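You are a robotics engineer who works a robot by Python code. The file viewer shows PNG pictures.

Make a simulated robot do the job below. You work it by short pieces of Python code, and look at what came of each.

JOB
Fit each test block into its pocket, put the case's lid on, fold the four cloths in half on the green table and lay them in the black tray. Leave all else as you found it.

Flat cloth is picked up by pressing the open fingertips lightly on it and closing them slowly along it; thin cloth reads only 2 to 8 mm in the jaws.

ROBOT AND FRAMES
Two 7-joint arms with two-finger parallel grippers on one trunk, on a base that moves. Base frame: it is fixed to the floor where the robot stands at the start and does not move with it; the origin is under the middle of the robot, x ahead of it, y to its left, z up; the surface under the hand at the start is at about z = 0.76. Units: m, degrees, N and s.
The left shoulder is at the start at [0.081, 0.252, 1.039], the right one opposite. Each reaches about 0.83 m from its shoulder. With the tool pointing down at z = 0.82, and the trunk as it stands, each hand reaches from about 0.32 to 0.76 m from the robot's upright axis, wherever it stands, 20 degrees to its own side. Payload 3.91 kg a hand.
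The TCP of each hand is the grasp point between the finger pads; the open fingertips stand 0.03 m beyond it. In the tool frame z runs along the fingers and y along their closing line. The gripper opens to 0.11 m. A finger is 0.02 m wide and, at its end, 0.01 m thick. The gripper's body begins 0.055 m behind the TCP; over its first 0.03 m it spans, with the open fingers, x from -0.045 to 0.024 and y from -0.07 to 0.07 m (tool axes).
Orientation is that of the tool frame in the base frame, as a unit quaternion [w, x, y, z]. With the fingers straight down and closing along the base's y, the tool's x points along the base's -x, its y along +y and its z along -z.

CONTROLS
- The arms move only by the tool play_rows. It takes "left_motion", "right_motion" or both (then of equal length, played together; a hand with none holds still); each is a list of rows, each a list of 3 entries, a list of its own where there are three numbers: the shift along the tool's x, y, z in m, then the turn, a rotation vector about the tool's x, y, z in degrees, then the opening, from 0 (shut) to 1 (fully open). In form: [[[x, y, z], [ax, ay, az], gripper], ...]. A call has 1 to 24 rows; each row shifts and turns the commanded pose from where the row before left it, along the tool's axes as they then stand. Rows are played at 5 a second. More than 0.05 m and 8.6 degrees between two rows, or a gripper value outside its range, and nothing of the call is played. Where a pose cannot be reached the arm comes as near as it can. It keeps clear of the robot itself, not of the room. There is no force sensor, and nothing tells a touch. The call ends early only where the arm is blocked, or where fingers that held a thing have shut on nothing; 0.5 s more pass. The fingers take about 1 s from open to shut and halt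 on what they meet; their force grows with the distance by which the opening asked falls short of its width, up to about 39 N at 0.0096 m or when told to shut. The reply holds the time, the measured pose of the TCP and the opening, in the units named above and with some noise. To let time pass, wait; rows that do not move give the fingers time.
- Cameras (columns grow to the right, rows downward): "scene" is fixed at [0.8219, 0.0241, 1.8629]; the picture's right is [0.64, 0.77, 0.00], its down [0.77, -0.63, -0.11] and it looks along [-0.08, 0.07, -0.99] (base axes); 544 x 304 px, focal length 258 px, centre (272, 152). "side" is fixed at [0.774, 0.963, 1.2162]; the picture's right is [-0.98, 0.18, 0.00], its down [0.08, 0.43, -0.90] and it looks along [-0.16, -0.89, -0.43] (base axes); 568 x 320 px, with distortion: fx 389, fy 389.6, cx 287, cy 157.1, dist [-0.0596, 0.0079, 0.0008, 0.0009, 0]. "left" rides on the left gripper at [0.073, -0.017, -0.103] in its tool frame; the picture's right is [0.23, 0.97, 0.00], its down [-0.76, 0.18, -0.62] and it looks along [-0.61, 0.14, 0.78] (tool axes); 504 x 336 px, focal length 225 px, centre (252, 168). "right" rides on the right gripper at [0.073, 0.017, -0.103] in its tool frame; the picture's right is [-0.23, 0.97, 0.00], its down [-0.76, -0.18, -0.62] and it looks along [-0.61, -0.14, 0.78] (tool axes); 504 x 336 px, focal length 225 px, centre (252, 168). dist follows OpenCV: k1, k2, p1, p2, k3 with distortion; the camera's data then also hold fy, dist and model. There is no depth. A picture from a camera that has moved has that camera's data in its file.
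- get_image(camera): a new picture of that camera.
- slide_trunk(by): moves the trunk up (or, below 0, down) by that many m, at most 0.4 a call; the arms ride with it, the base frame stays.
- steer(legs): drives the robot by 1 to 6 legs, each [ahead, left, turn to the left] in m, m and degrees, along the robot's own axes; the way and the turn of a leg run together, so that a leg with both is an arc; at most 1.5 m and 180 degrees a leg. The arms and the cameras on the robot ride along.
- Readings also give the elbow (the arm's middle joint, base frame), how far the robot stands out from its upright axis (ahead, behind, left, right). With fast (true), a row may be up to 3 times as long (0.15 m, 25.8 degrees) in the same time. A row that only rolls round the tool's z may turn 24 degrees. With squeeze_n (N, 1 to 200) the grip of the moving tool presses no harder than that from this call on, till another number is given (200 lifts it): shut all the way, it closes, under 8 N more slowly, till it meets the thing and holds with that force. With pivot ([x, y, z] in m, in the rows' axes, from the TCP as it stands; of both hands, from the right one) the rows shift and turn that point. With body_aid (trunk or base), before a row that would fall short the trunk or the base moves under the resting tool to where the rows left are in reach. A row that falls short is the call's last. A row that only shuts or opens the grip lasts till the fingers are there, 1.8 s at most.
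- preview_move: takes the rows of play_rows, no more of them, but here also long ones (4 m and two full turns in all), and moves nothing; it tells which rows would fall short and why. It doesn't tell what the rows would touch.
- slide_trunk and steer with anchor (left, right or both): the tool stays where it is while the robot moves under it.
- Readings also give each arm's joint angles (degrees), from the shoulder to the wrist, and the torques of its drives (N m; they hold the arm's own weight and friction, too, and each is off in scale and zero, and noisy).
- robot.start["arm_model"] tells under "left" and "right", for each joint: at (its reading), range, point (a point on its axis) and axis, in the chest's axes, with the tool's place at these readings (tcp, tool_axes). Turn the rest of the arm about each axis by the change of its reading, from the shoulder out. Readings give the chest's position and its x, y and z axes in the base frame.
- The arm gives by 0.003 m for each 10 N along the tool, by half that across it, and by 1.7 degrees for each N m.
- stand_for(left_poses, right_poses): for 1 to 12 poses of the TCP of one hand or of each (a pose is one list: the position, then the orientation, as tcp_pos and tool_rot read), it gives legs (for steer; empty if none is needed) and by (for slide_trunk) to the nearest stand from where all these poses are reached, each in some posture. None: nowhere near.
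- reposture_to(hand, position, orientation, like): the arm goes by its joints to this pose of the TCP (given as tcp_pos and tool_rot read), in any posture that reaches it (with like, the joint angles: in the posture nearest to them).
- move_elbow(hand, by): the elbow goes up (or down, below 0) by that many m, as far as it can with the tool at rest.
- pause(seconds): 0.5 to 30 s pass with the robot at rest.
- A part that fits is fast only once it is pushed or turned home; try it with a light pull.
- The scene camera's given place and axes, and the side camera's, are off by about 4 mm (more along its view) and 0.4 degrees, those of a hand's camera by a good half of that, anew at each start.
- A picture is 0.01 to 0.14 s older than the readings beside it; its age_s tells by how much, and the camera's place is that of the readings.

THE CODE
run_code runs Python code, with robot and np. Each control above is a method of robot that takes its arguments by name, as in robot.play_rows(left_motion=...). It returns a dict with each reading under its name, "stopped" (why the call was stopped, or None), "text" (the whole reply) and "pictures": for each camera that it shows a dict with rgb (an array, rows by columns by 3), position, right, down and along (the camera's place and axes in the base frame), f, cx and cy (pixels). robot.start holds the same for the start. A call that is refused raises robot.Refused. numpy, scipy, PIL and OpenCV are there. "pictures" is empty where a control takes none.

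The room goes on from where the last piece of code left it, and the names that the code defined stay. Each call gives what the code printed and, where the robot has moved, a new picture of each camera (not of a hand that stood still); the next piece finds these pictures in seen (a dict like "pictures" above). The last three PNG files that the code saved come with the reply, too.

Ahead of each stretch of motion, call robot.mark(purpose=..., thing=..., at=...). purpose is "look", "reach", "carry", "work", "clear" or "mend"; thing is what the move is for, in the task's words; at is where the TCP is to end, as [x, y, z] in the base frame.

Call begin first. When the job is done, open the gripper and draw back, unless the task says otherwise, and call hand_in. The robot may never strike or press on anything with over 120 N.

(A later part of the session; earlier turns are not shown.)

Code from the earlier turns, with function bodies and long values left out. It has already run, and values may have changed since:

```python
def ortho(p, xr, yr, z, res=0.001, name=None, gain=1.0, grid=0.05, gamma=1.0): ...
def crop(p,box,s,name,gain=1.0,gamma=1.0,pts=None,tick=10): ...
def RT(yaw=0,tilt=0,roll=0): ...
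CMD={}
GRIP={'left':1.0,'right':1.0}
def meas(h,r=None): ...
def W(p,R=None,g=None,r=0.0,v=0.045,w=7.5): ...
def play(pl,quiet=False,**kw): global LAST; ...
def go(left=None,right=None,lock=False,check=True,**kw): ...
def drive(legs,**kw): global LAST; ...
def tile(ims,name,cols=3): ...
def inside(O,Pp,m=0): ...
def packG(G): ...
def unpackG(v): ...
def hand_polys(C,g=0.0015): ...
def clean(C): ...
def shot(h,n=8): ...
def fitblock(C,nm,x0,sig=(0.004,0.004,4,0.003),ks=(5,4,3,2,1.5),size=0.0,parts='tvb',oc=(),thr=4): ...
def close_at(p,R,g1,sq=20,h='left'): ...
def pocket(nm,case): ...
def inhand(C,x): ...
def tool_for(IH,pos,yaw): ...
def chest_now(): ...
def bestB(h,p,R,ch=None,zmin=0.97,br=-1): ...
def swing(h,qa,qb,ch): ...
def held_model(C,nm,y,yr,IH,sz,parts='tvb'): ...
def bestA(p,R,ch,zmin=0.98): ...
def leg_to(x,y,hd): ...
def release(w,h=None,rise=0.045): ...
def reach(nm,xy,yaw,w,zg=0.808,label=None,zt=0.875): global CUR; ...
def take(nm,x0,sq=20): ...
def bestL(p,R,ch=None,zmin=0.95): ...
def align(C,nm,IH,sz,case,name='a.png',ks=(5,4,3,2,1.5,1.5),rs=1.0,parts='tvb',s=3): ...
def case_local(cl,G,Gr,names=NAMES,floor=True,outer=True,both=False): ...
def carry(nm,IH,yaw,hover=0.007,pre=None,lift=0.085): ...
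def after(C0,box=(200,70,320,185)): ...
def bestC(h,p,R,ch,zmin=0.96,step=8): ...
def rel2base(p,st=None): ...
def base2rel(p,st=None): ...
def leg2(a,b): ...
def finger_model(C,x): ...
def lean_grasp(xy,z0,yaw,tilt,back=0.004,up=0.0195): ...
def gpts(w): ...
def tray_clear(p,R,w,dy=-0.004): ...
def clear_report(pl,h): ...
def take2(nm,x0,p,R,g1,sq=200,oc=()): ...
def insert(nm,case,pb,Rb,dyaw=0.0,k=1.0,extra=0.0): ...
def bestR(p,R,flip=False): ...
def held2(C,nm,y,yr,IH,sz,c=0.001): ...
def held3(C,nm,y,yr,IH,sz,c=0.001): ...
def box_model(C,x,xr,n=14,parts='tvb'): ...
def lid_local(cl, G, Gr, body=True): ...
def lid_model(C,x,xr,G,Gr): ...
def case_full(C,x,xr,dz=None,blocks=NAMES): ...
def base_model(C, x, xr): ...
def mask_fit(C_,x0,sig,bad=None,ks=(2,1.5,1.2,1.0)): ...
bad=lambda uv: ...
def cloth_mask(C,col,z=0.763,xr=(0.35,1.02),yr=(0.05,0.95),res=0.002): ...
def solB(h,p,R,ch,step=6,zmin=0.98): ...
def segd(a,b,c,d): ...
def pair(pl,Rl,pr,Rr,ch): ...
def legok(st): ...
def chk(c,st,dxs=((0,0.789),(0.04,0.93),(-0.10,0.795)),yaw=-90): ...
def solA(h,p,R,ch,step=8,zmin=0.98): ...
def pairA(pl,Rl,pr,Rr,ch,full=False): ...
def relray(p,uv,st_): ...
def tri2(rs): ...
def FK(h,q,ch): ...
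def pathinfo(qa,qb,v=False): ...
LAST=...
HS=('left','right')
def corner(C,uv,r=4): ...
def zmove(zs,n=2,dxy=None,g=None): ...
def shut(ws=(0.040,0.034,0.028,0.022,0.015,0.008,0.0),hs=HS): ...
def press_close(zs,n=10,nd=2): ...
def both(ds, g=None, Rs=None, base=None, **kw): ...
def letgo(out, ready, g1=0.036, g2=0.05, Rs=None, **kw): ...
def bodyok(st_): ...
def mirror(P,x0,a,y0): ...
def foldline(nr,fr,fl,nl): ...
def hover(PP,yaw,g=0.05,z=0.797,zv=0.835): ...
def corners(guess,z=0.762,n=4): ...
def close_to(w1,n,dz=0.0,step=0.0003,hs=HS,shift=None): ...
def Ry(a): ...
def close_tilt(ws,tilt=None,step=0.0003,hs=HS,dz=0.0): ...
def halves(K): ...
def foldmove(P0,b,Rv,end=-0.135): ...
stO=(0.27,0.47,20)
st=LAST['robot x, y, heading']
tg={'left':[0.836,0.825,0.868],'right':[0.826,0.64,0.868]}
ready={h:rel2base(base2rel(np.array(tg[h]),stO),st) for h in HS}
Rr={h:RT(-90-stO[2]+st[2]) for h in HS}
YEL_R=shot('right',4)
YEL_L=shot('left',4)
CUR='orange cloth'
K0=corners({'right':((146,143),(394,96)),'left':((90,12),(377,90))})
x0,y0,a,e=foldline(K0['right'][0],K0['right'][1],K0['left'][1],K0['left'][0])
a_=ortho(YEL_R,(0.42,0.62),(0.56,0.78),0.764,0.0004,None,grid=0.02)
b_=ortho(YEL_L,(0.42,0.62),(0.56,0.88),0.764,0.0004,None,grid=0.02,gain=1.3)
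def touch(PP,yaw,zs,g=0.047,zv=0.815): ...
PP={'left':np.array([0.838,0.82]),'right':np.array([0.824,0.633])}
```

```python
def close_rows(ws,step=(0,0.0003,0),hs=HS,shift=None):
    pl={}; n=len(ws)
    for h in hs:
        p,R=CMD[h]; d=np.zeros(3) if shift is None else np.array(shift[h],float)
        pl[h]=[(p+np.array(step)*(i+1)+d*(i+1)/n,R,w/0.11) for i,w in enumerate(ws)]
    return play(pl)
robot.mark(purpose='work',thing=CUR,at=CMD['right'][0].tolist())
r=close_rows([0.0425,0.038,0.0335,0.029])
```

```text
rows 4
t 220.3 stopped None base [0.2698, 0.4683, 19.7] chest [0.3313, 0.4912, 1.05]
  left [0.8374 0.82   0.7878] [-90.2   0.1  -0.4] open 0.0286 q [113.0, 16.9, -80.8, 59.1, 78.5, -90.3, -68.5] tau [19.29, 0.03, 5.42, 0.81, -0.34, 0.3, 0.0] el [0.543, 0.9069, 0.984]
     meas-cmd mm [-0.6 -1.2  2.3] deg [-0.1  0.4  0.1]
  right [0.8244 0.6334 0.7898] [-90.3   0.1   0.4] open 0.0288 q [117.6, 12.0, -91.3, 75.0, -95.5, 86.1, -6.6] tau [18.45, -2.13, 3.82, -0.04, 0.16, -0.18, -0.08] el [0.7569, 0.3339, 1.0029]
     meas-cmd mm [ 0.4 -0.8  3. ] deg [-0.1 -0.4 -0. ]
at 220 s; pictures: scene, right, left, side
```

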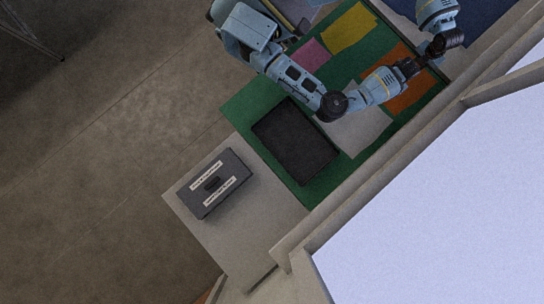

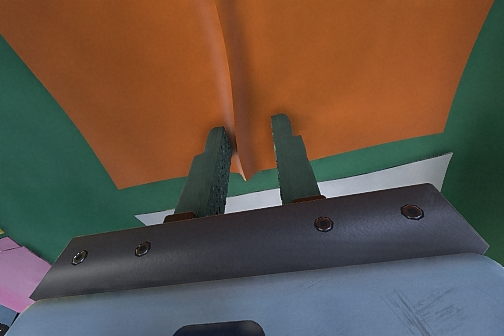

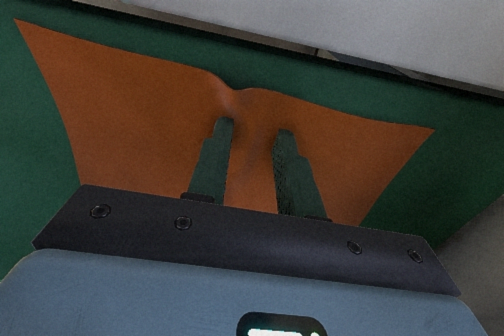

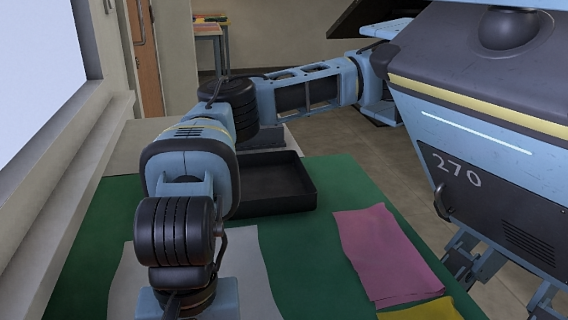

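```python
K1=corners({'right':((118,190),(444,131)),'left':((15,18),(434,129))})
for h in HS: print(h,((np.array(K1[h])-K0[h])*1000).round(1).tolist())
halves(K1)
a=crop(K1['rightC'],(150,0,350,220),4,None,gain=1.5,tick=0); b=crop(K1['leftC'],(160,40,360,220),4,None,gain=2.2,tick=0)
tile([a,b],'a.png',2)
```

```text
{'left': [[0.7093, 0.8557], [0.9515, 0.849]], 'right': [[0.7107, 0.6105], [0.9482, 0.605]]}
left [[7.7, 0.3], [-1.1, -1.8]]
right [[7.9, 0.2], [-7.3, -1.5]]
left near [-127.9   35.8] far [114.3  29.1] mismatch x,y 13.6 6.7
right near [-113.9  -22.9] far [123.7 -28.4] mismatch x,y -9.8 5.5
at 220 s; pictures: a.png
```

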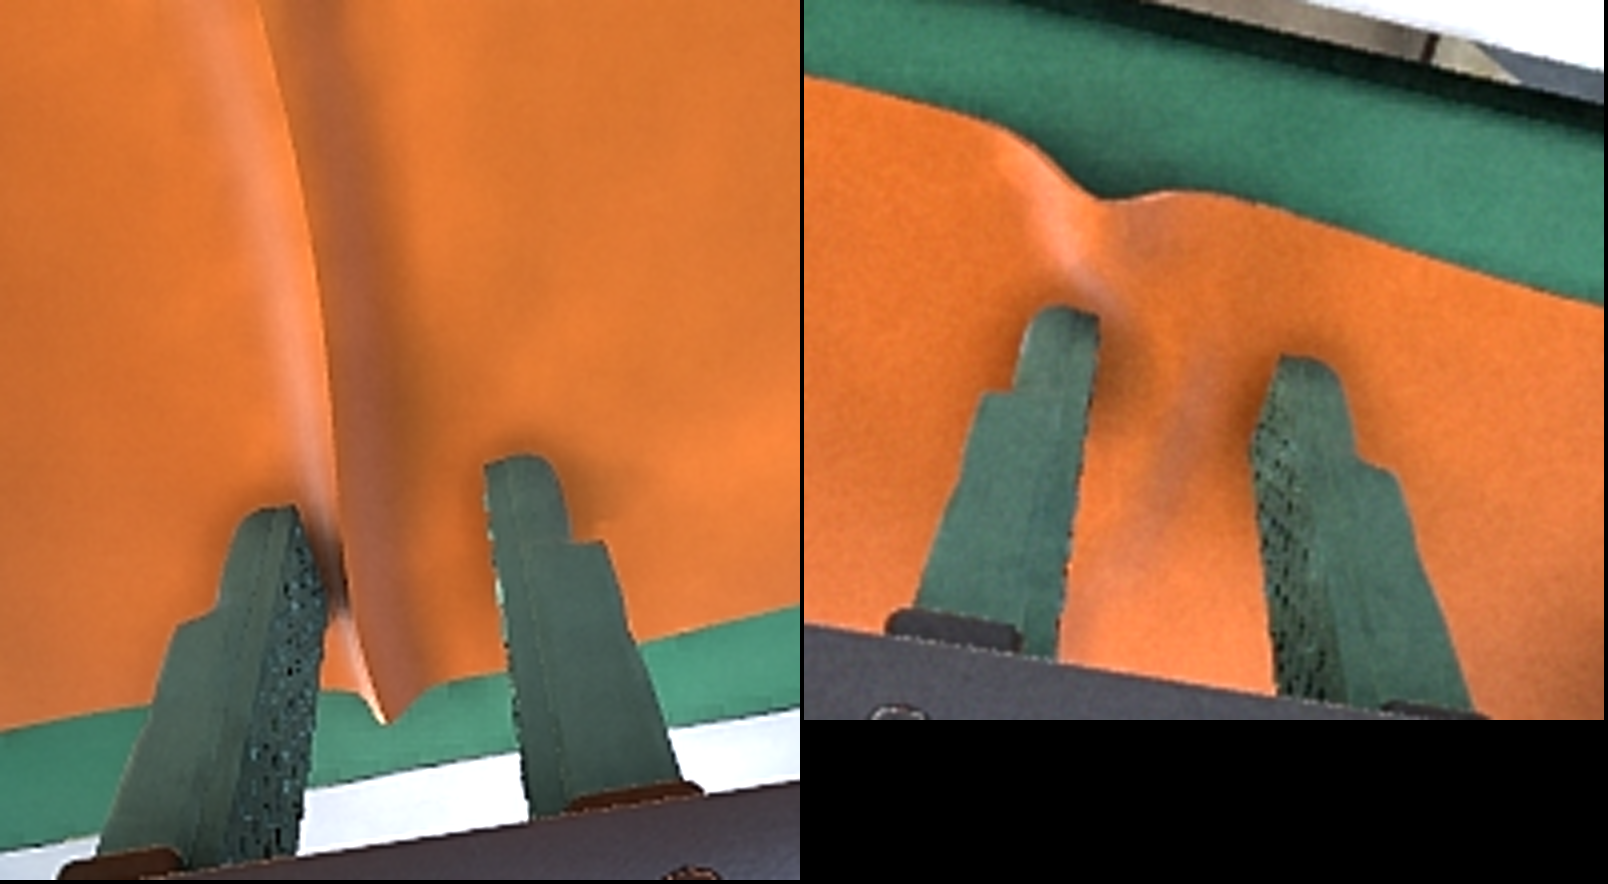

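```python
def close_tilt(ws,tilt,dz,step=(0,-0.0003,0)):
    pl={}
    for h in HS:
        p,R=CMD[h]; R2=Ry(tilt[h])@R; p=p+[0.027*np.sin(np.radians(tilt[h])),0,dz[h]]
        pl[h]=[(p,R2,GRIP[h])]+[(p+np.array(step)*(i+1),R2,w/0.11) for i,w in enumerate(ws)]
    return play(pl)
r=close_tilt([0.0245,0.020,0.0155,0.008,0.0],{'left':2.5,'right':1.5},{'left':-0.0005,'right':0.0})
```

```text
rows 6
t 222.8 stopped None base [0.2698, 0.4683, 19.7] chest [0.3317, 0.4914, 1.05]
  left [0.8405 0.8199 0.7881] [-90.2   0.2  -2. ] open 0.002 q [113.4, 15.1, -80.8, 55.6, 79.0, -91.6, -70.2] tau [18.68, -0.27, 4.26, 1.03, 0.31, -0.54, 0.01] el [0.5491, 0.8982, 0.9851]
     meas-cmd mm [1.3 0.2 3.1] deg [-0.2 -0.5  0.1]
  right [0.8261 0.6336 0.7901] [-90.   -0.2  -1. ] open 0.0024 q [117.3, 11.8, -90.7, 73.7, -94.3, 86.4, -8.2] tau [18.05, -2.24, 3.26, 0.28, 0.29, 0.16, -0.08] el [0.756, 0.3348, 1.0018]
     meas-cmd mm [1.4 0.9 3.3] deg [ 0.2 -0.5  0.3]
at 223 s; pictures: scene, right, left, side
```

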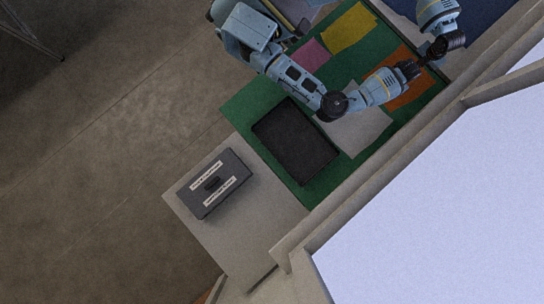

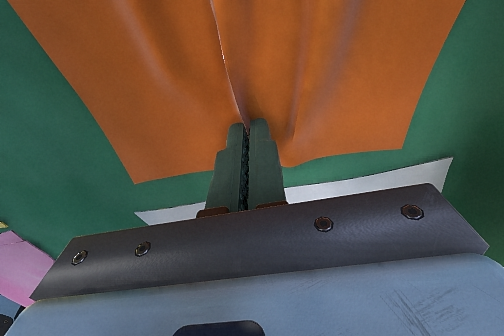

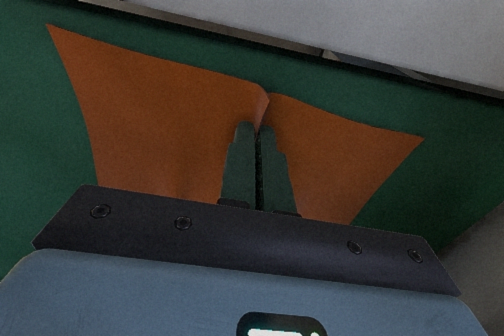

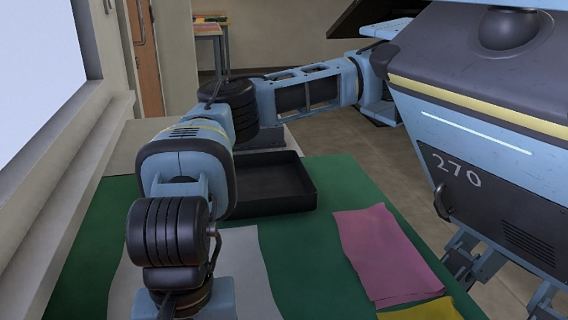

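```python
K2=corners({'right':((135,184),(402,149)),'left':((46,23),(424,137))})
for h in HS: print(h,((np.array(K2[h])-K1[h])*1000).round(1).tolist())
halves(K2)
a=crop(K2['rightC'],(150,0,350,220),4,None,gain=1.5,tick=0); b=crop(K2['leftC'],(160,40,360,220),4,None,gain=2.2,tick=0)
tile([a,b],'a.png',2)
```

```text
{'left': [[0.7239, 0.856], [0.9489, 0.8429]], 'right': [[0.7246, 0.6102], [0.9235, 0.6002]]}
left [[14.6, 0.2], [-2.6, -6.1]]
right [[13.9, -0.3], [-24.7, -4.8]]
left near [-115.6   36.2] far [109.4  23.1] mismatch x,y 6.2 13.1
right near [-101.   -23.5] far [ 97.9 -33.5] mismatch x,y 3.1 10.0
at 223 s; pictures: a.png
```

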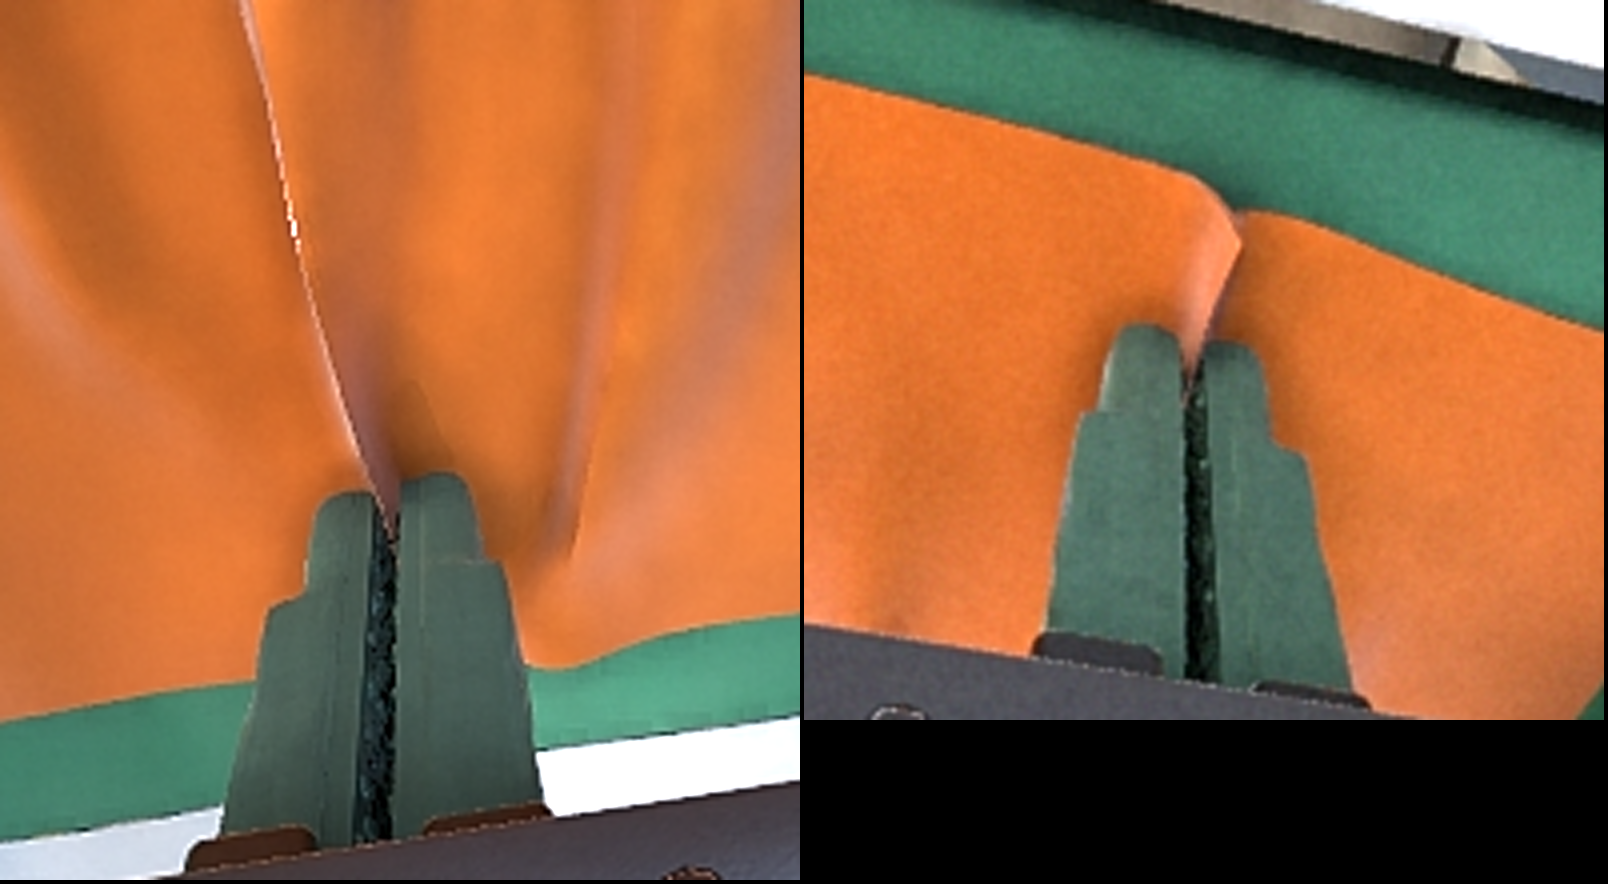

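```python
def foldmove2(b,end=-0.135,yaw=-90.0,ang=0.0,slack=0.001):
    pm={h:meas(h)[0] for h in HS}; c=(pm['left']+pm['right'])[:2]/2; d=np.linalg.norm((pm['left']-pm['right'])[:2])-slack
    u=np.array([-np.sin(np.radians(ang)),np.cos(np.radians(ang))]); B={'left':c+u*d/2,'right':c-u*d/2}; Rv=RT(yaw); wp={}
    for h in HS:
        p0=pm[h][:2]
        wp[h]=[W(np.r_[0.7*p0+0.3*B[h]+[b*0.1,0],0.84],Rv,0,r=0.03,v=0.016),W(np.r_[B[h]+[b,0],0.915],Rv,0,r=0.006,v=0.018),W(np.r_[B[h]+[b-0.04,0],0.884],Rv,0,r=0.02,v=0.016),
               W(np.r_[B[h]+[b+end+0.015,0],0.803],Rv,0,r=0.012,v=0.018),W(np.r_[B[h]+[b+end,0],0.7965],Rv,0,v=0.012)]
    robot.mark(purpose='work',thing=CUR,at=wp['right'][-1]['p'].tolist())
    return go(left=wp['left'],right=wp['right'],lock=True)
r=foldmove2(0.012,ang=-1.5,yaw=-88)
```

```text
rows 20
t 227.3 stopped None base [0.2698, 0.4683, 19.7] chest [0.3322, 0.4913, 1.049]
  left [0.7127 0.8191 0.7968] [-87.9   0.2  -0. ] open 0.002 q [110.5, 37.8, -81.0, 99.1, 80.1, -92.4, -47.3] tau [17.92, 0.75, 7.18, 0.82, -0.11, -0.21, -0.04] el [0.461, 0.9971, 0.9789]
     meas-cmd mm [-0.  -0.5  0.3] deg [-0.2 -0.   0.1]
  right [0.7081 0.6332 0.7973] [-88.1  -0.4  -0.1] open 0.0024 q [118.0, 13.0, -92.1, 97.9, -96.0, 87.1, 12.8] tau [17.45, -1.74, 4.5, 0.1, 0.15, 0.04, -0.15] el [0.7582, 0.3281, 1.004]
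     meas-cmd mm [ 0.2 -0.7  0.8] deg [ 0.4  0.1 -0.1]
at 227 s; pictures: scene, right, left, side
```

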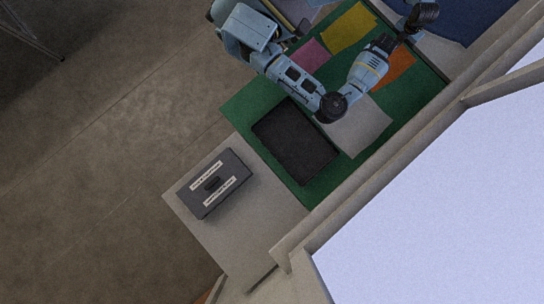

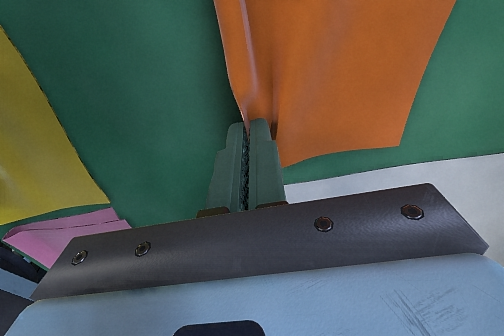

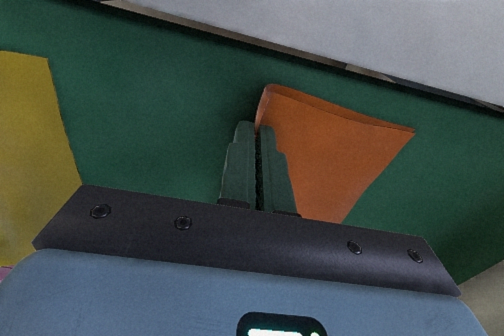

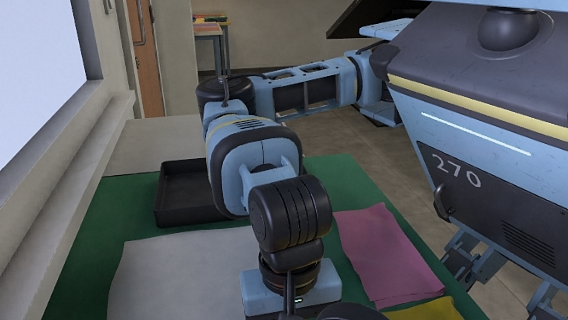

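```python
stW=(0.28,0.45,0); st=LAST['robot x, y, heading']
tg={'left':[0.845,0.553,0.868],'right':[0.843,0.365,0.868]}
ready={h:rel2base(base2rel(np.array(tg[h]),stW),st) for h in HS}; print(ready)
Rr={h:RT(-88-stW[2]+st[2]) for h in HS}
robot.mark(purpose='clear',thing=CUR,at=ready['right'].tolist())
r=letgo((-1,0),ready,g2=0.047,Rs=Rr)
ORA_R=shot('right',4); ORA_L=shot('left',4)
a_=ortho(ORA_R,(0.66,0.86),(0.56,0.78),0.764,0.0004,None,grid=0.02,gain=1.4);b_=ortho(ORA_L,(0.66,0.86),(0.56,0.88),0.764,0.0004,None,grid=0.02,gain=1.8); tile([b_,a_],'d.png',2)
```

```text
{'left': array([0.767 , 0.7557, 0.868 ]), 'right': array([0.8285, 0.5781, 0.868 ])}
rows 11
t 234.9 stopped None base [0.2698, 0.4683, 19.7] chest [0.3318, 0.4916, 1.0501]
  left [0.767  0.7555 0.8679] [-68.2   0.3  -0.1] open 0.047 q [117.6, 23.6, -78.2, 87.2, 84.2, -98.9, -25.3] tau [18.83, -0.76, 7.14, 1.12, -0.11, 0.04, -0.14] el [0.5241, 0.9408, 1.013]
     meas-cmd mm [-0.  -0.2 -0.1] deg [-0.3 -0.1  0.1]
  right [0.8281 0.5776 0.868 ] [-68.2  -0.1   0.1] open 0.0468 q [123.7, 22.2, -87.0, 86.6, -90.2, 93.0, -27.7] tau [20.25, 0.81, 4.98, -0.83, 0.06, -0.02, -0.22] el [0.7658, 0.2751, 1.042]
     meas-cmd mm [-0.4 -0.5  0. ] deg [ 0.1 -0.1  0.1]
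at 235 s; pictures: scene, right, left, side, d.png
```

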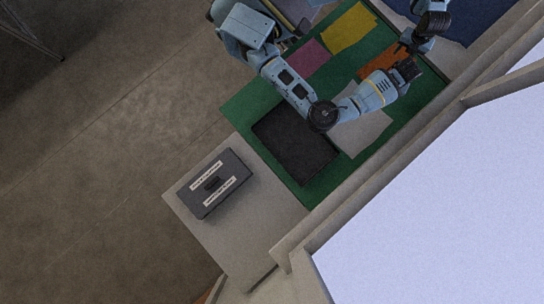

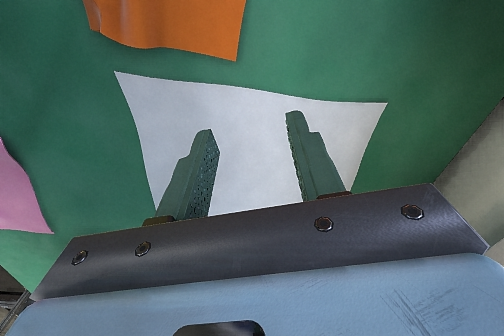

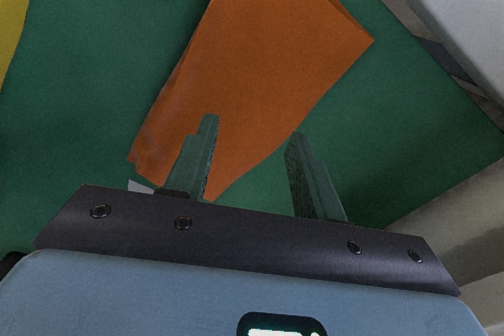

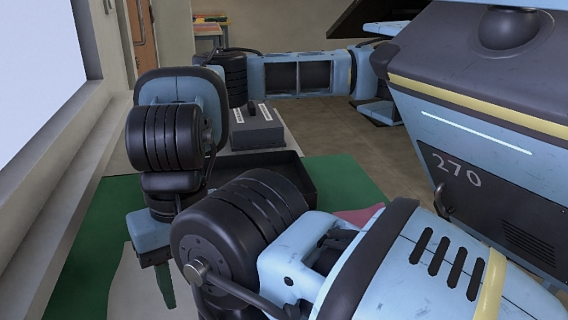

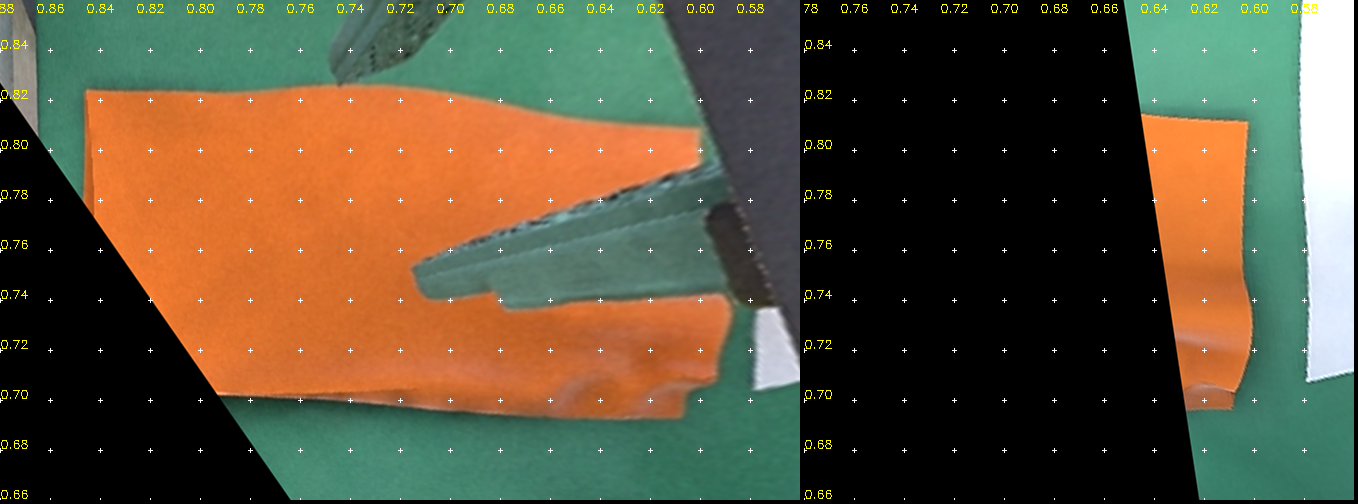

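```python
CUR='white cloth'
robot.mark(purpose='reach',thing=CUR,at=[0.843,0.365,0.79])
r=drive([leg_to(*stW)])
```

```text
t 236.6 stopped None base [0.2823, 0.4517, 0.1] chest [0.3451, 0.4517, 1.0503]
  left [0.8427 0.5568 0.8678] [-87.6   0.2  -0. ] open 0.047 q [117.6, 23.6, -78.2, 87.3, 84.2, -98.8, -25.4] tau [19.01, -0.09, 7.66, 0.77, 0.02, -0.02, -0.06] el [0.6752, 0.8131, 1.013]
     meas-cmd mm [0. 0. 0.] deg [0. 0. 0.]
  right [0.8419 0.3688 0.868 ] [-87.6   0.    0.2] open 0.0468 q [123.7, 22.2, -87.0, 86.5, -90.2, 93.0, -27.7] tau [21.25, -0.71, 5.2, -0.53, -0.05, -0.02, -0.09] el [0.6841, 0.1041, 1.0421]
     meas-cmd mm [0. 0. 0.] deg [0. 0. 0.]
at 237 s; pictures: scene, right, left, side
```

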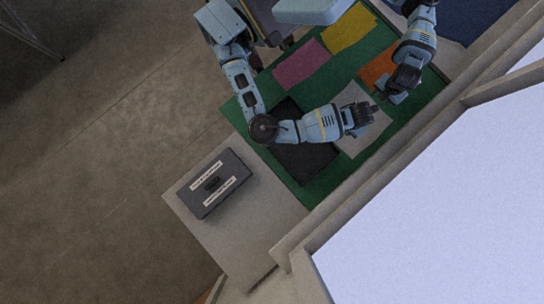

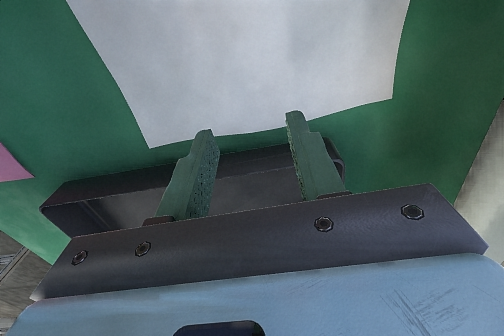

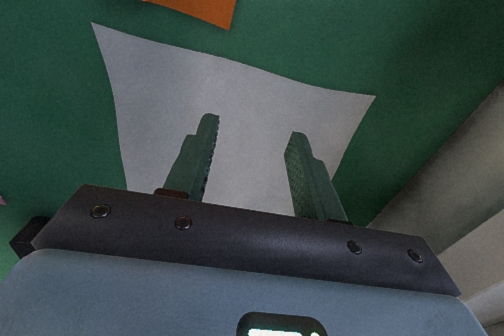

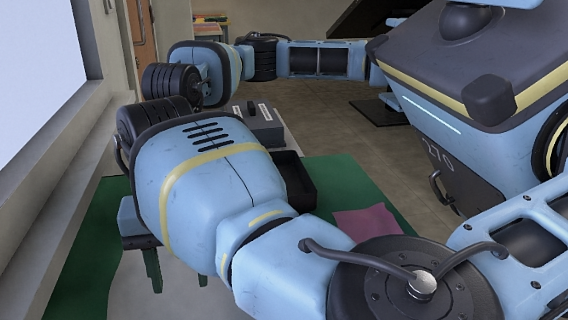

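```python
K0=corners({'right':((150,148),(392,98)),'left':((91,22),(376,96))})
x0,y0,a,e=foldline(K0['right'][0],K0['right'][1],K0['left'][1],K0['left'][0]); print(x0,y0,a,e)
for h in HS: print(h,x0-np.tan(np.radians(a))*(CMD[h][0][1]-y0),np.mean(K0[h],0),meas(h)[0])
a_=ortho(K0['rightC'],(0.68,0.99),(0.29,0.45),0.762,0.0005,None,grid=0.02);b_=ortho(K0['leftC'],(0.68,0.99),(0.45,0.62),0.762,0.0005,None,grid=0.02,gain=1.6); tile([b_,a_],'c.png',2)
```

```text
{'left': [[0.7054, 0.5747], [0.9573, 0.5827]], 'right': [[0.7202, 0.3286], [0.9722, 0.3382]]}
0.8387808275647991 0.4560552752314872 2.7132817047335247 [-3.4  2.2  3.1  4.1]
left 0.8340064211728978 [0.8313 0.5787] [0.8427 0.5568 0.8678]
right 0.8429159536942272 [0.8462 0.3334] [0.8419 0.3688 0.868 ]
at 237 s; pictures: c.png
```

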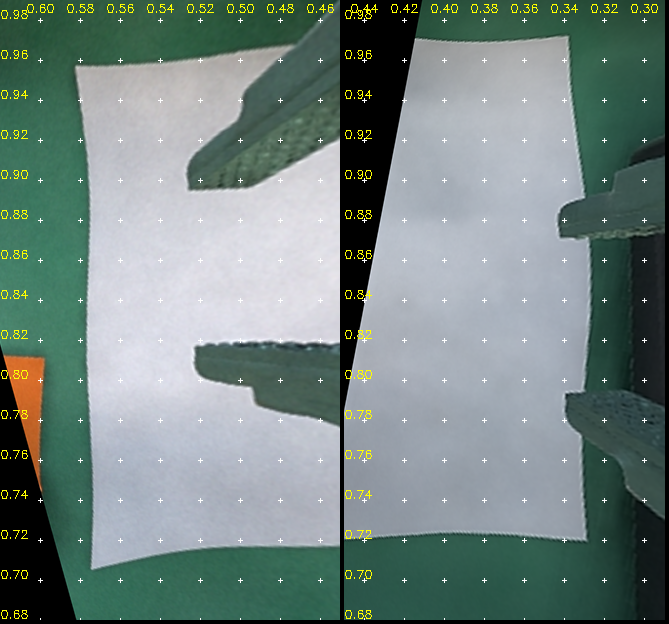

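```python
def touch(PP,Rs,zs,g=0.047,zv=0.815):
    return go(**{h:[W([*PP[h],zv],Rs[h],g/0.11,r=0.012,v=0.025),W([*PP[h],zs[h]+0.007],Rs[h],g/0.11,v=0.014),W([*PP[h],zs[h]],Rs[h],g/0.11,v=0.004)] for h in HS},lock=True)
PP={'left':np.array([0.844,0.546]),'right':np.array([0.8395,0.359])}
r=touch(PP,{'left':Ry(1.2)@RT(-88),'right':RT(-88)},{'left':0.785,'right':0.7868})
```

```text
rows 8
t 238.4 stopped None base [0.2823, 0.4517, 0.1] chest [0.3444, 0.4518, 1.0506]
  left [0.8441 0.5459 0.7882] [-88.1  -0.1  -0.9] open 0.0468 q [110.5, 21.4, -81.3, 83.9, 78.3, -92.9, -27.1] tau [16.49, -0.38, 5.84, 1.39, -0.08, 0.29, 0.01] el [0.6731, 0.8, 0.9711]
     meas-cmd mm [ 0.1 -0.1  3.2] deg [ 0.1 -0.3 -0.1]
  right [0.8388 0.359  0.7897] [-88.1   0.    0.2] open 0.0468 q [116.7, 23.7, -90.4, 87.2, -96.3, 86.4, -27.8] tau [17.19, -1.53, 3.68, -0.25, -0.08, -0.2, -0.12] el [0.679, 0.096, 1.0011]
     meas-cmd mm [-0.7  0.   2.9] deg [ 0.  -0.2 -0.1]
at 238 s; pictures: scene, right, left, side
```

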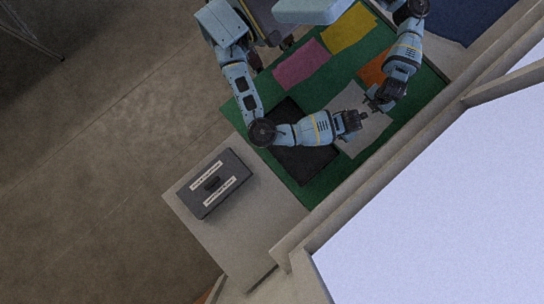

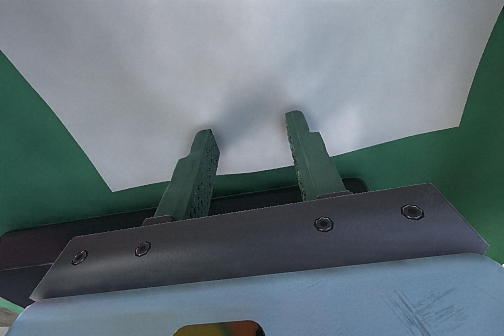

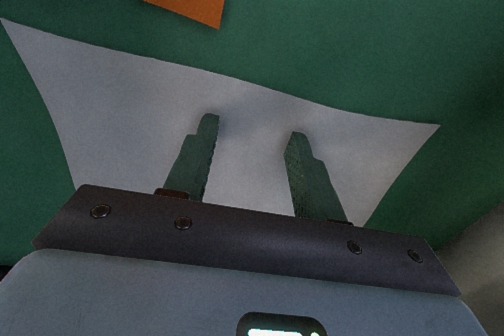

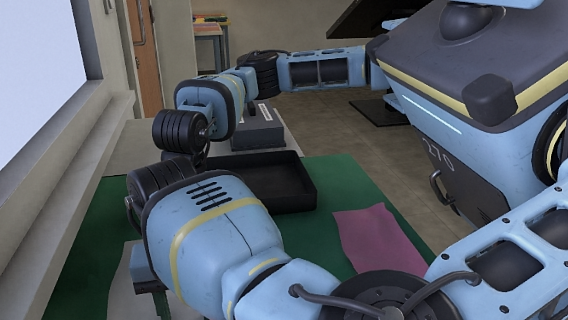

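```python
robot.mark(purpose='work',thing=CUR,at=CMD['right'][0].tolist())
r=close_rows([0.0425,0.038,0.0335,0.029,0.0245])
```

```text
rows 5
t 240.7 stopped None base [0.2823, 0.4517, 0.1] chest [0.3444, 0.4517, 1.0505]
  left [0.8449 0.5467 0.788 ] [-88.2   0.1  -0.8] open 0.0228 q [110.4, 21.6, -81.1, 83.9, 78.2, -92.7, -27.4] tau [17.2, -0.32, 5.27, 1.09, 0.2, -0.43, 0.02] el [0.6721, 0.8008, 0.9709]
     meas-cmd mm [ 0.9 -0.8  3. ] deg [-0.2 -0.4 -0.2]
  right [0.8391 0.3601 0.7899] [-88.1   0.2   0.2] open 0.0252 q [116.7, 23.4, -90.4, 87.0, -96.3, 86.6, -27.7] tau [18.1, -1.76, 4.14, 0.06, -0.15, -0.48, -0.11] el [0.6789, 0.0979, 1.001]
     meas-cmd mm [-0.4 -0.4  3.1] deg [-0.2 -0.2 -0.1]
at 241 s; pictures: scene, right, left, side
```

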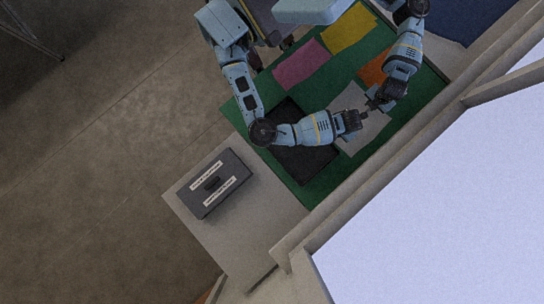

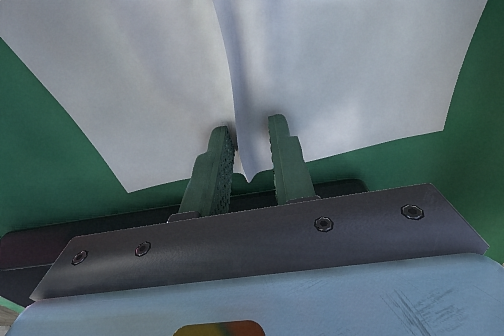

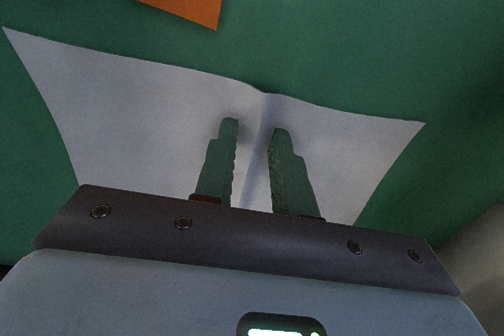

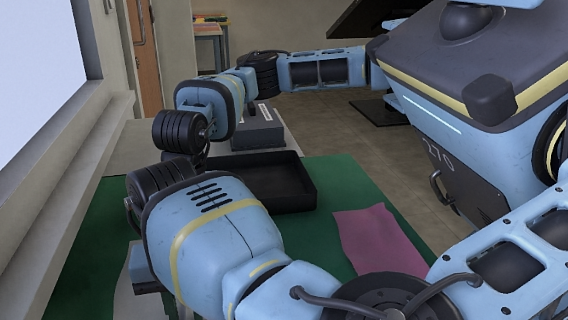

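```python
K1=corners({'right':((128,192),(443,130)),'left':((4,28),(425,123))})
for h in HS: print(h,((np.array(K1[h])-K0[h])*1000).round(1).tolist())
halves(K1)
```

```text
{'left': [[0.7075, 0.5721], [0.9481, 0.5824]], 'right': [[0.7311, 0.3269], [0.9628, 0.3384]]}
left [[2.2, -2.6], [-9.2, -0.3]]
right [[10.9, -1.7], [-9.5, 0.2]]
left near [-137.    25.5] far [103.6  35.8] mismatch x,y 33.4 -10.2
right near [-108.   -33.1] far [123.6 -21.7] mismatch x,y -15.5 -11.4
at 241 s; pictures: none, as the robot has not moved
```

```python
robot.mark(purpose='mend',thing=CUR,at=[0.836,0.5465,0.785])
p,R=CMD['left']; R2=Ry(0.5)@RT(-88); g=0.0415/0.11
r=play({'left':[(np.array([0.8445,0.5467,0.7935]),R2,GRIP['left']),(np.array([0.840,0.5466,0.7945]),R2,0.033/0.11),(np.array([0.8358,0.5465,0.7935]),R2,g),(np.array([0.8358,0.5465,0.789]),R2,g),(np.array([0.8358,0.5465,0.785]),R2,g)]})
robot.mark(purpose='work',thing=CUR,at=[0.836,0.5465,0.785])
r=close_rows([0.037,0.0325,0.028,0.0235],hs=('left',),step=(0,-0.0003,0))
```

```text
rows 5
t 242.0 stopped None base [0.2823, 0.4517, 0.1] chest [0.3443, 0.4518, 1.0503]
  left [0.8354 0.5464 0.7883] [-88.1  -0.1  -0.6] open 0.0416 q [110.8, 22.5, -82.1, 86.7, 78.5, -92.4, -25.4] tau [16.57, -1.48, 6.29, 1.11, -0.1, 0.44, -0.1] el [0.6711, 0.806, 0.9721]
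     meas-cmd mm [-0.4 -0.1  3.3] deg [ 0.1  0.1 -0.1]
rows 4
t 244.0 stopped None base [0.2823, 0.4517, 0.1] chest [0.3442, 0.4518, 1.0503]
  left [0.8351 0.5455 0.7882] [-88.1  -0.3  -0.5] open 0.0236 q [110.8, 22.2, -82.2, 86.5, 78.4, -92.7, -25.2] tau [17.21, -1.27, 6.01, 0.99, -0.14, 0.35, -0.05] el [0.6719, 0.804, 0.9719]
     meas-cmd mm [-0.7  0.2  3.2] deg [ 0.3 -0.  -0.1]
at 244 s; pictures: scene, left, side
```

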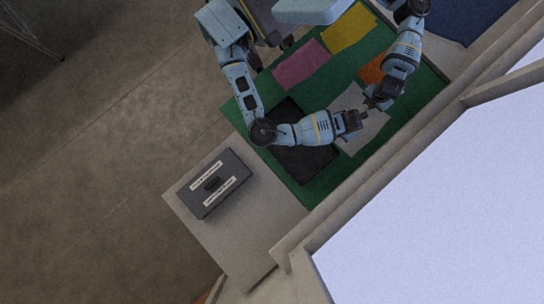

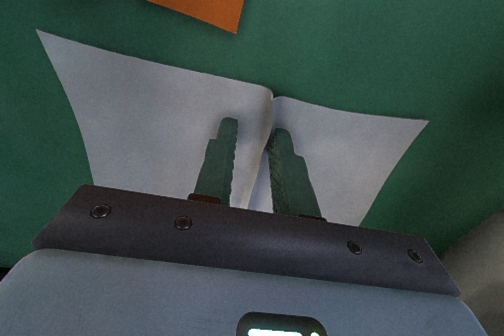

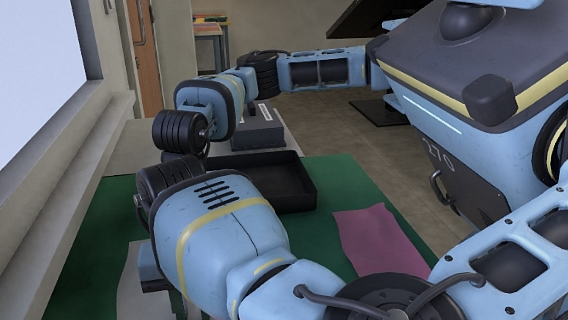

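```python
K2=corners({'right':((128,192),(443,130)),'left':((36,29),(429,121))})
for h in HS: print(h,((np.array(K2[h])-K1[h])*1000).round(1).tolist())
halves(K2)
a=crop(K2['rightC'],(150,0,350,220),4,None,gain=1.3,tick=0); b=crop(K2['leftC'],(160,40,360,220),4,None,gain=1.6,tick=0)
tile([a,b],'a.png',2)
```

```text
{'left': [[0.7142, 0.5744], [0.9401, 0.5835]], 'right': [[0.7308, 0.3286], [0.9631, 0.341]]}
left [[6.7, 2.3], [-8.0, 1.1]]
right [[-0.3, 1.7], [0.3, 2.7]]
left near [-120.7   28.8] far [105.3  37.8] mismatch x,y 15.4 -9.1
right near [-108.4  -31.5] far [123.9 -19.1] mismatch x,y -15.5 -12.4
at 244 s; pictures: a.png
```

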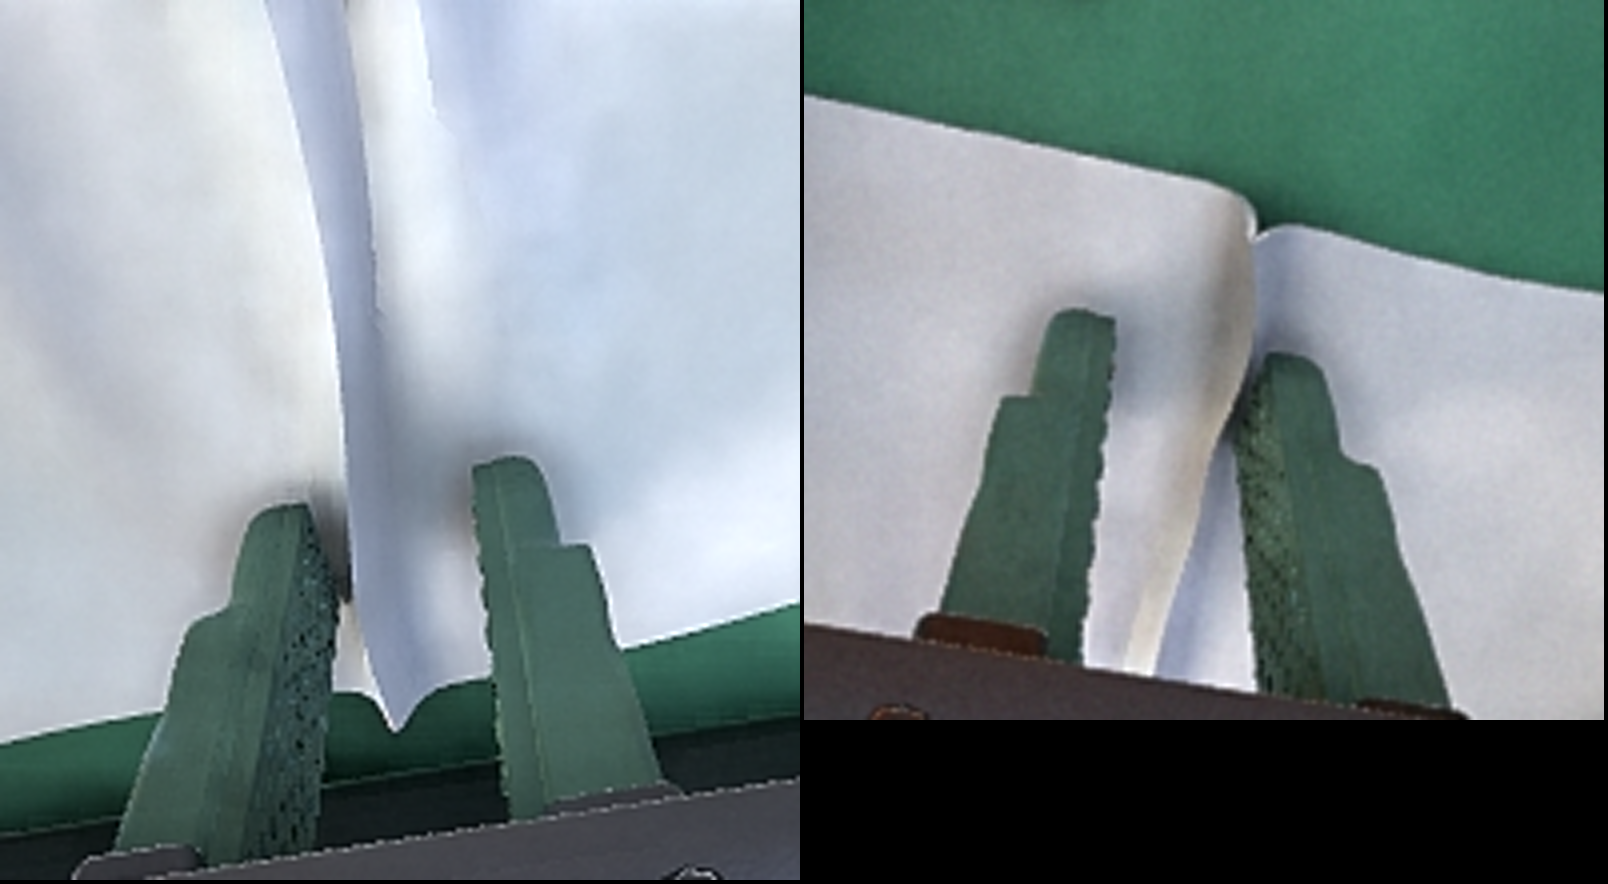

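```python
r=close_tilt([0.0195,0.0155,0.008,0.0],{'left':0.0,'right':1.5},{'left':0.0,'right':0.0},step=(0,0.0003,0))
```

```text
rows 5
t 250.4 stopped None base [0.2823, 0.4517, 0.1] chest [0.3442, 0.4515, 1.0503]
  left [0.8356 0.5448 0.7884] [-88.1   0.2  -0.1] open 0.004 q [110.6, 22.6, -82.0, 87.0, 78.2, -92.1, -25.1] tau [16.72, 1.89, 5.76, 0.37, -0.23, -0.72, -0.06] el [0.6711, 0.806, 0.9718]
     meas-cmd mm [-0.2 -1.7  3.4] deg [-0.2 -0.4 -0.1]
  right [0.8392 0.3616 0.7897] [-87.9  -0.   -1.3] open 0.002 q [116.6, 22.7, -90.1, 85.4, -95.0, 87.3, -28.8] tau [18.71, 0.06, 3.55, -0.72, -0.48, -0.38, -0.15] el [0.68, 0.101, 1.0001]
     meas-cmd mm [-1.  -0.1  2.9] deg [-0.  -0.2  0.1]
at 250 s; pictures: scene, right, left, side
```

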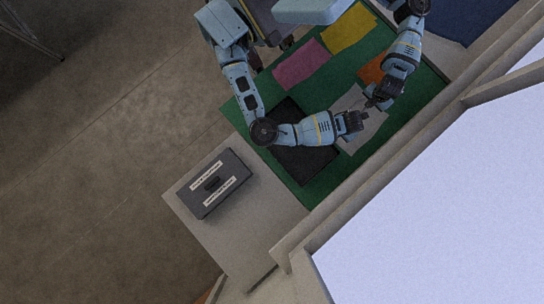

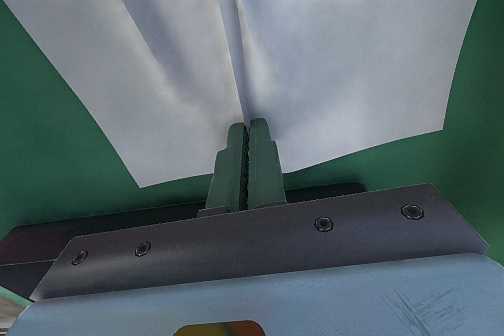

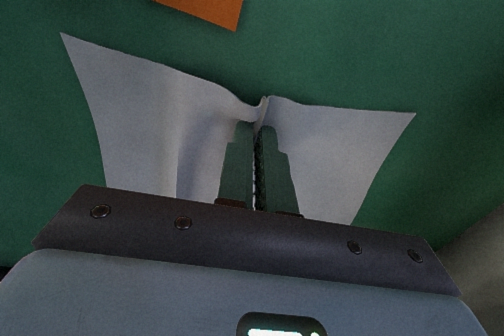

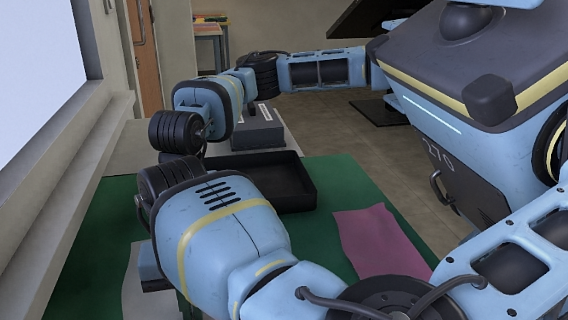

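```python
K3=corners({'right':((140,187),(443,129)),'left':((60,32),(416,113))})
for h in HS: print(h,((np.array(K3[h])-K2[h])*1000).round(1).tolist())
halves(K3)
a=crop(K3['rightC'],(120,0,350,220),3.5,None,gain=1.3,tick=0); b=crop(K3['leftC'],(130,40,360,220),3.5,None,gain=1.6,tick=0)
tile([a,b],'a.png',2)
```

```text
{'left': [[0.7266, 0.5753], [0.9295, 0.5846]], 'right': [[0.7407, 0.3295], [0.9594, 0.3434]]}
left [[12.4, 0.9], [-10.6, 1.1]]
right [[9.8, 0.9], [-3.7, 2.4]]
left near [-109.    30.6] far [93.9 39.9] mismatch x,y 15.1 -9.2
right near [-97.9 -32.1] far [120.8 -18.2] mismatch x,y -22.9 -13.9
at 250 s; pictures: a.png
```

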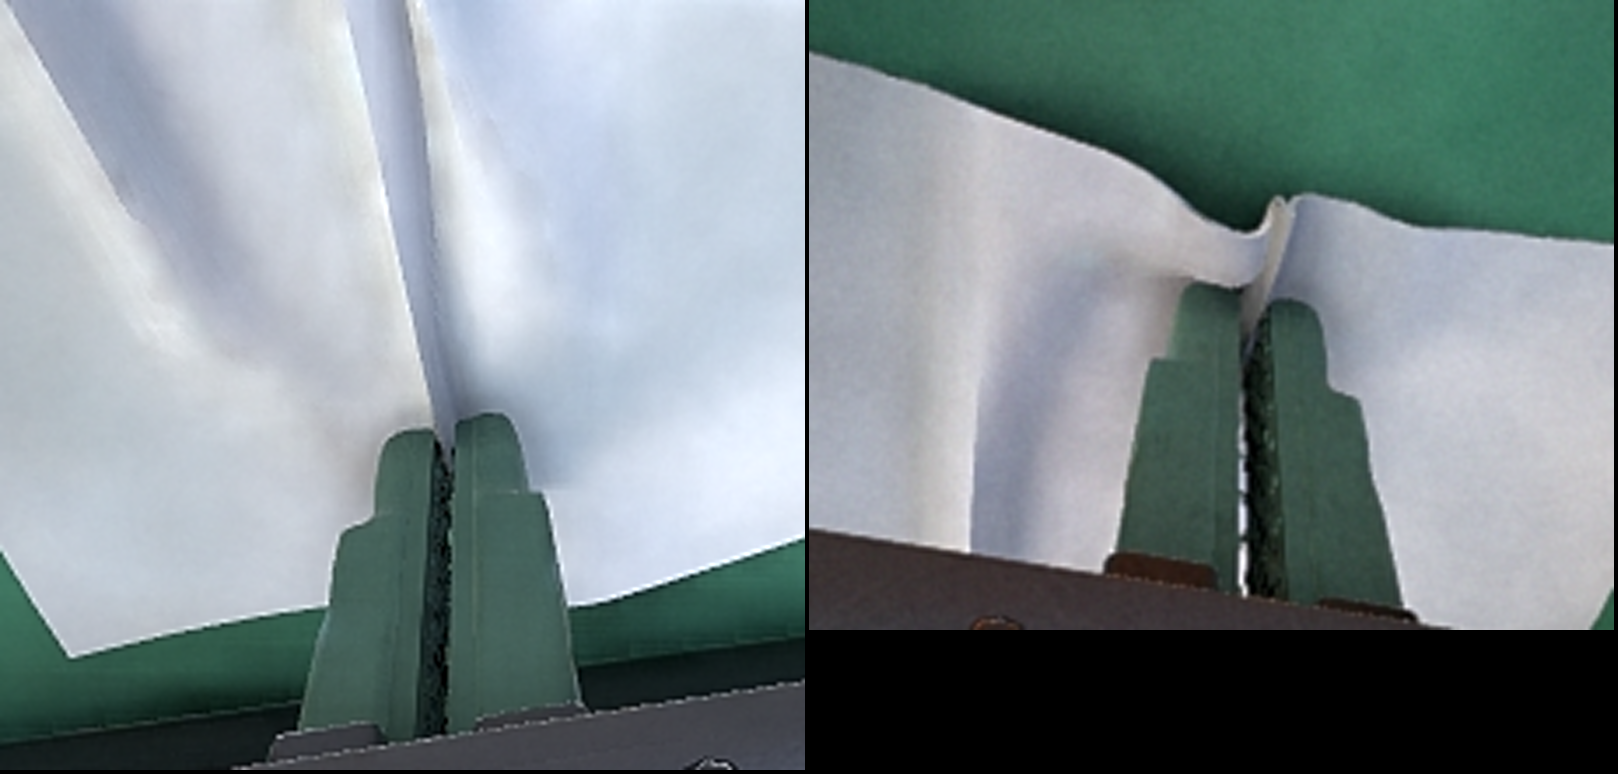

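```python
r=foldmove2(0.012,ang=0.5,yaw=-89)
```

```text
rows 20
t 254.9 stopped None base [0.2823, 0.4517, 0.1] chest [0.345, 0.4517, 1.0507]
  left [0.7141 0.5443 0.7968] [-89.1  -0.1   0.2] open 0.0026 q [108.2, 29.8, -82.4, 115.8, 77.7, -95.7, -5.0] tau [15.26, 0.84, 6.7, 1.32, -0.06, -0.28, -0.08] el [0.653, 0.8462, 0.9628]
     meas-cmd mm [ 0.5 -0.   0.3] deg [ 0.1 -0.2 -0.1]
  right [0.7161 0.3616 0.7968] [-89.1  -0.   -0.3] open 0.002 q [115.8, 30.7, -90.8, 115.7, -97.8, 88.6, -5.4] tau [17.3, 0.61, 4.53, 0.84, 0.07, 0.11, -0.17] el [0.663, 0.0581, 0.9989]
     meas-cmd mm [ 0.9 -0.5  0.3] deg [-0.   0.3 -0.1]
at 255 s; pictures: scene, right, left, side
```

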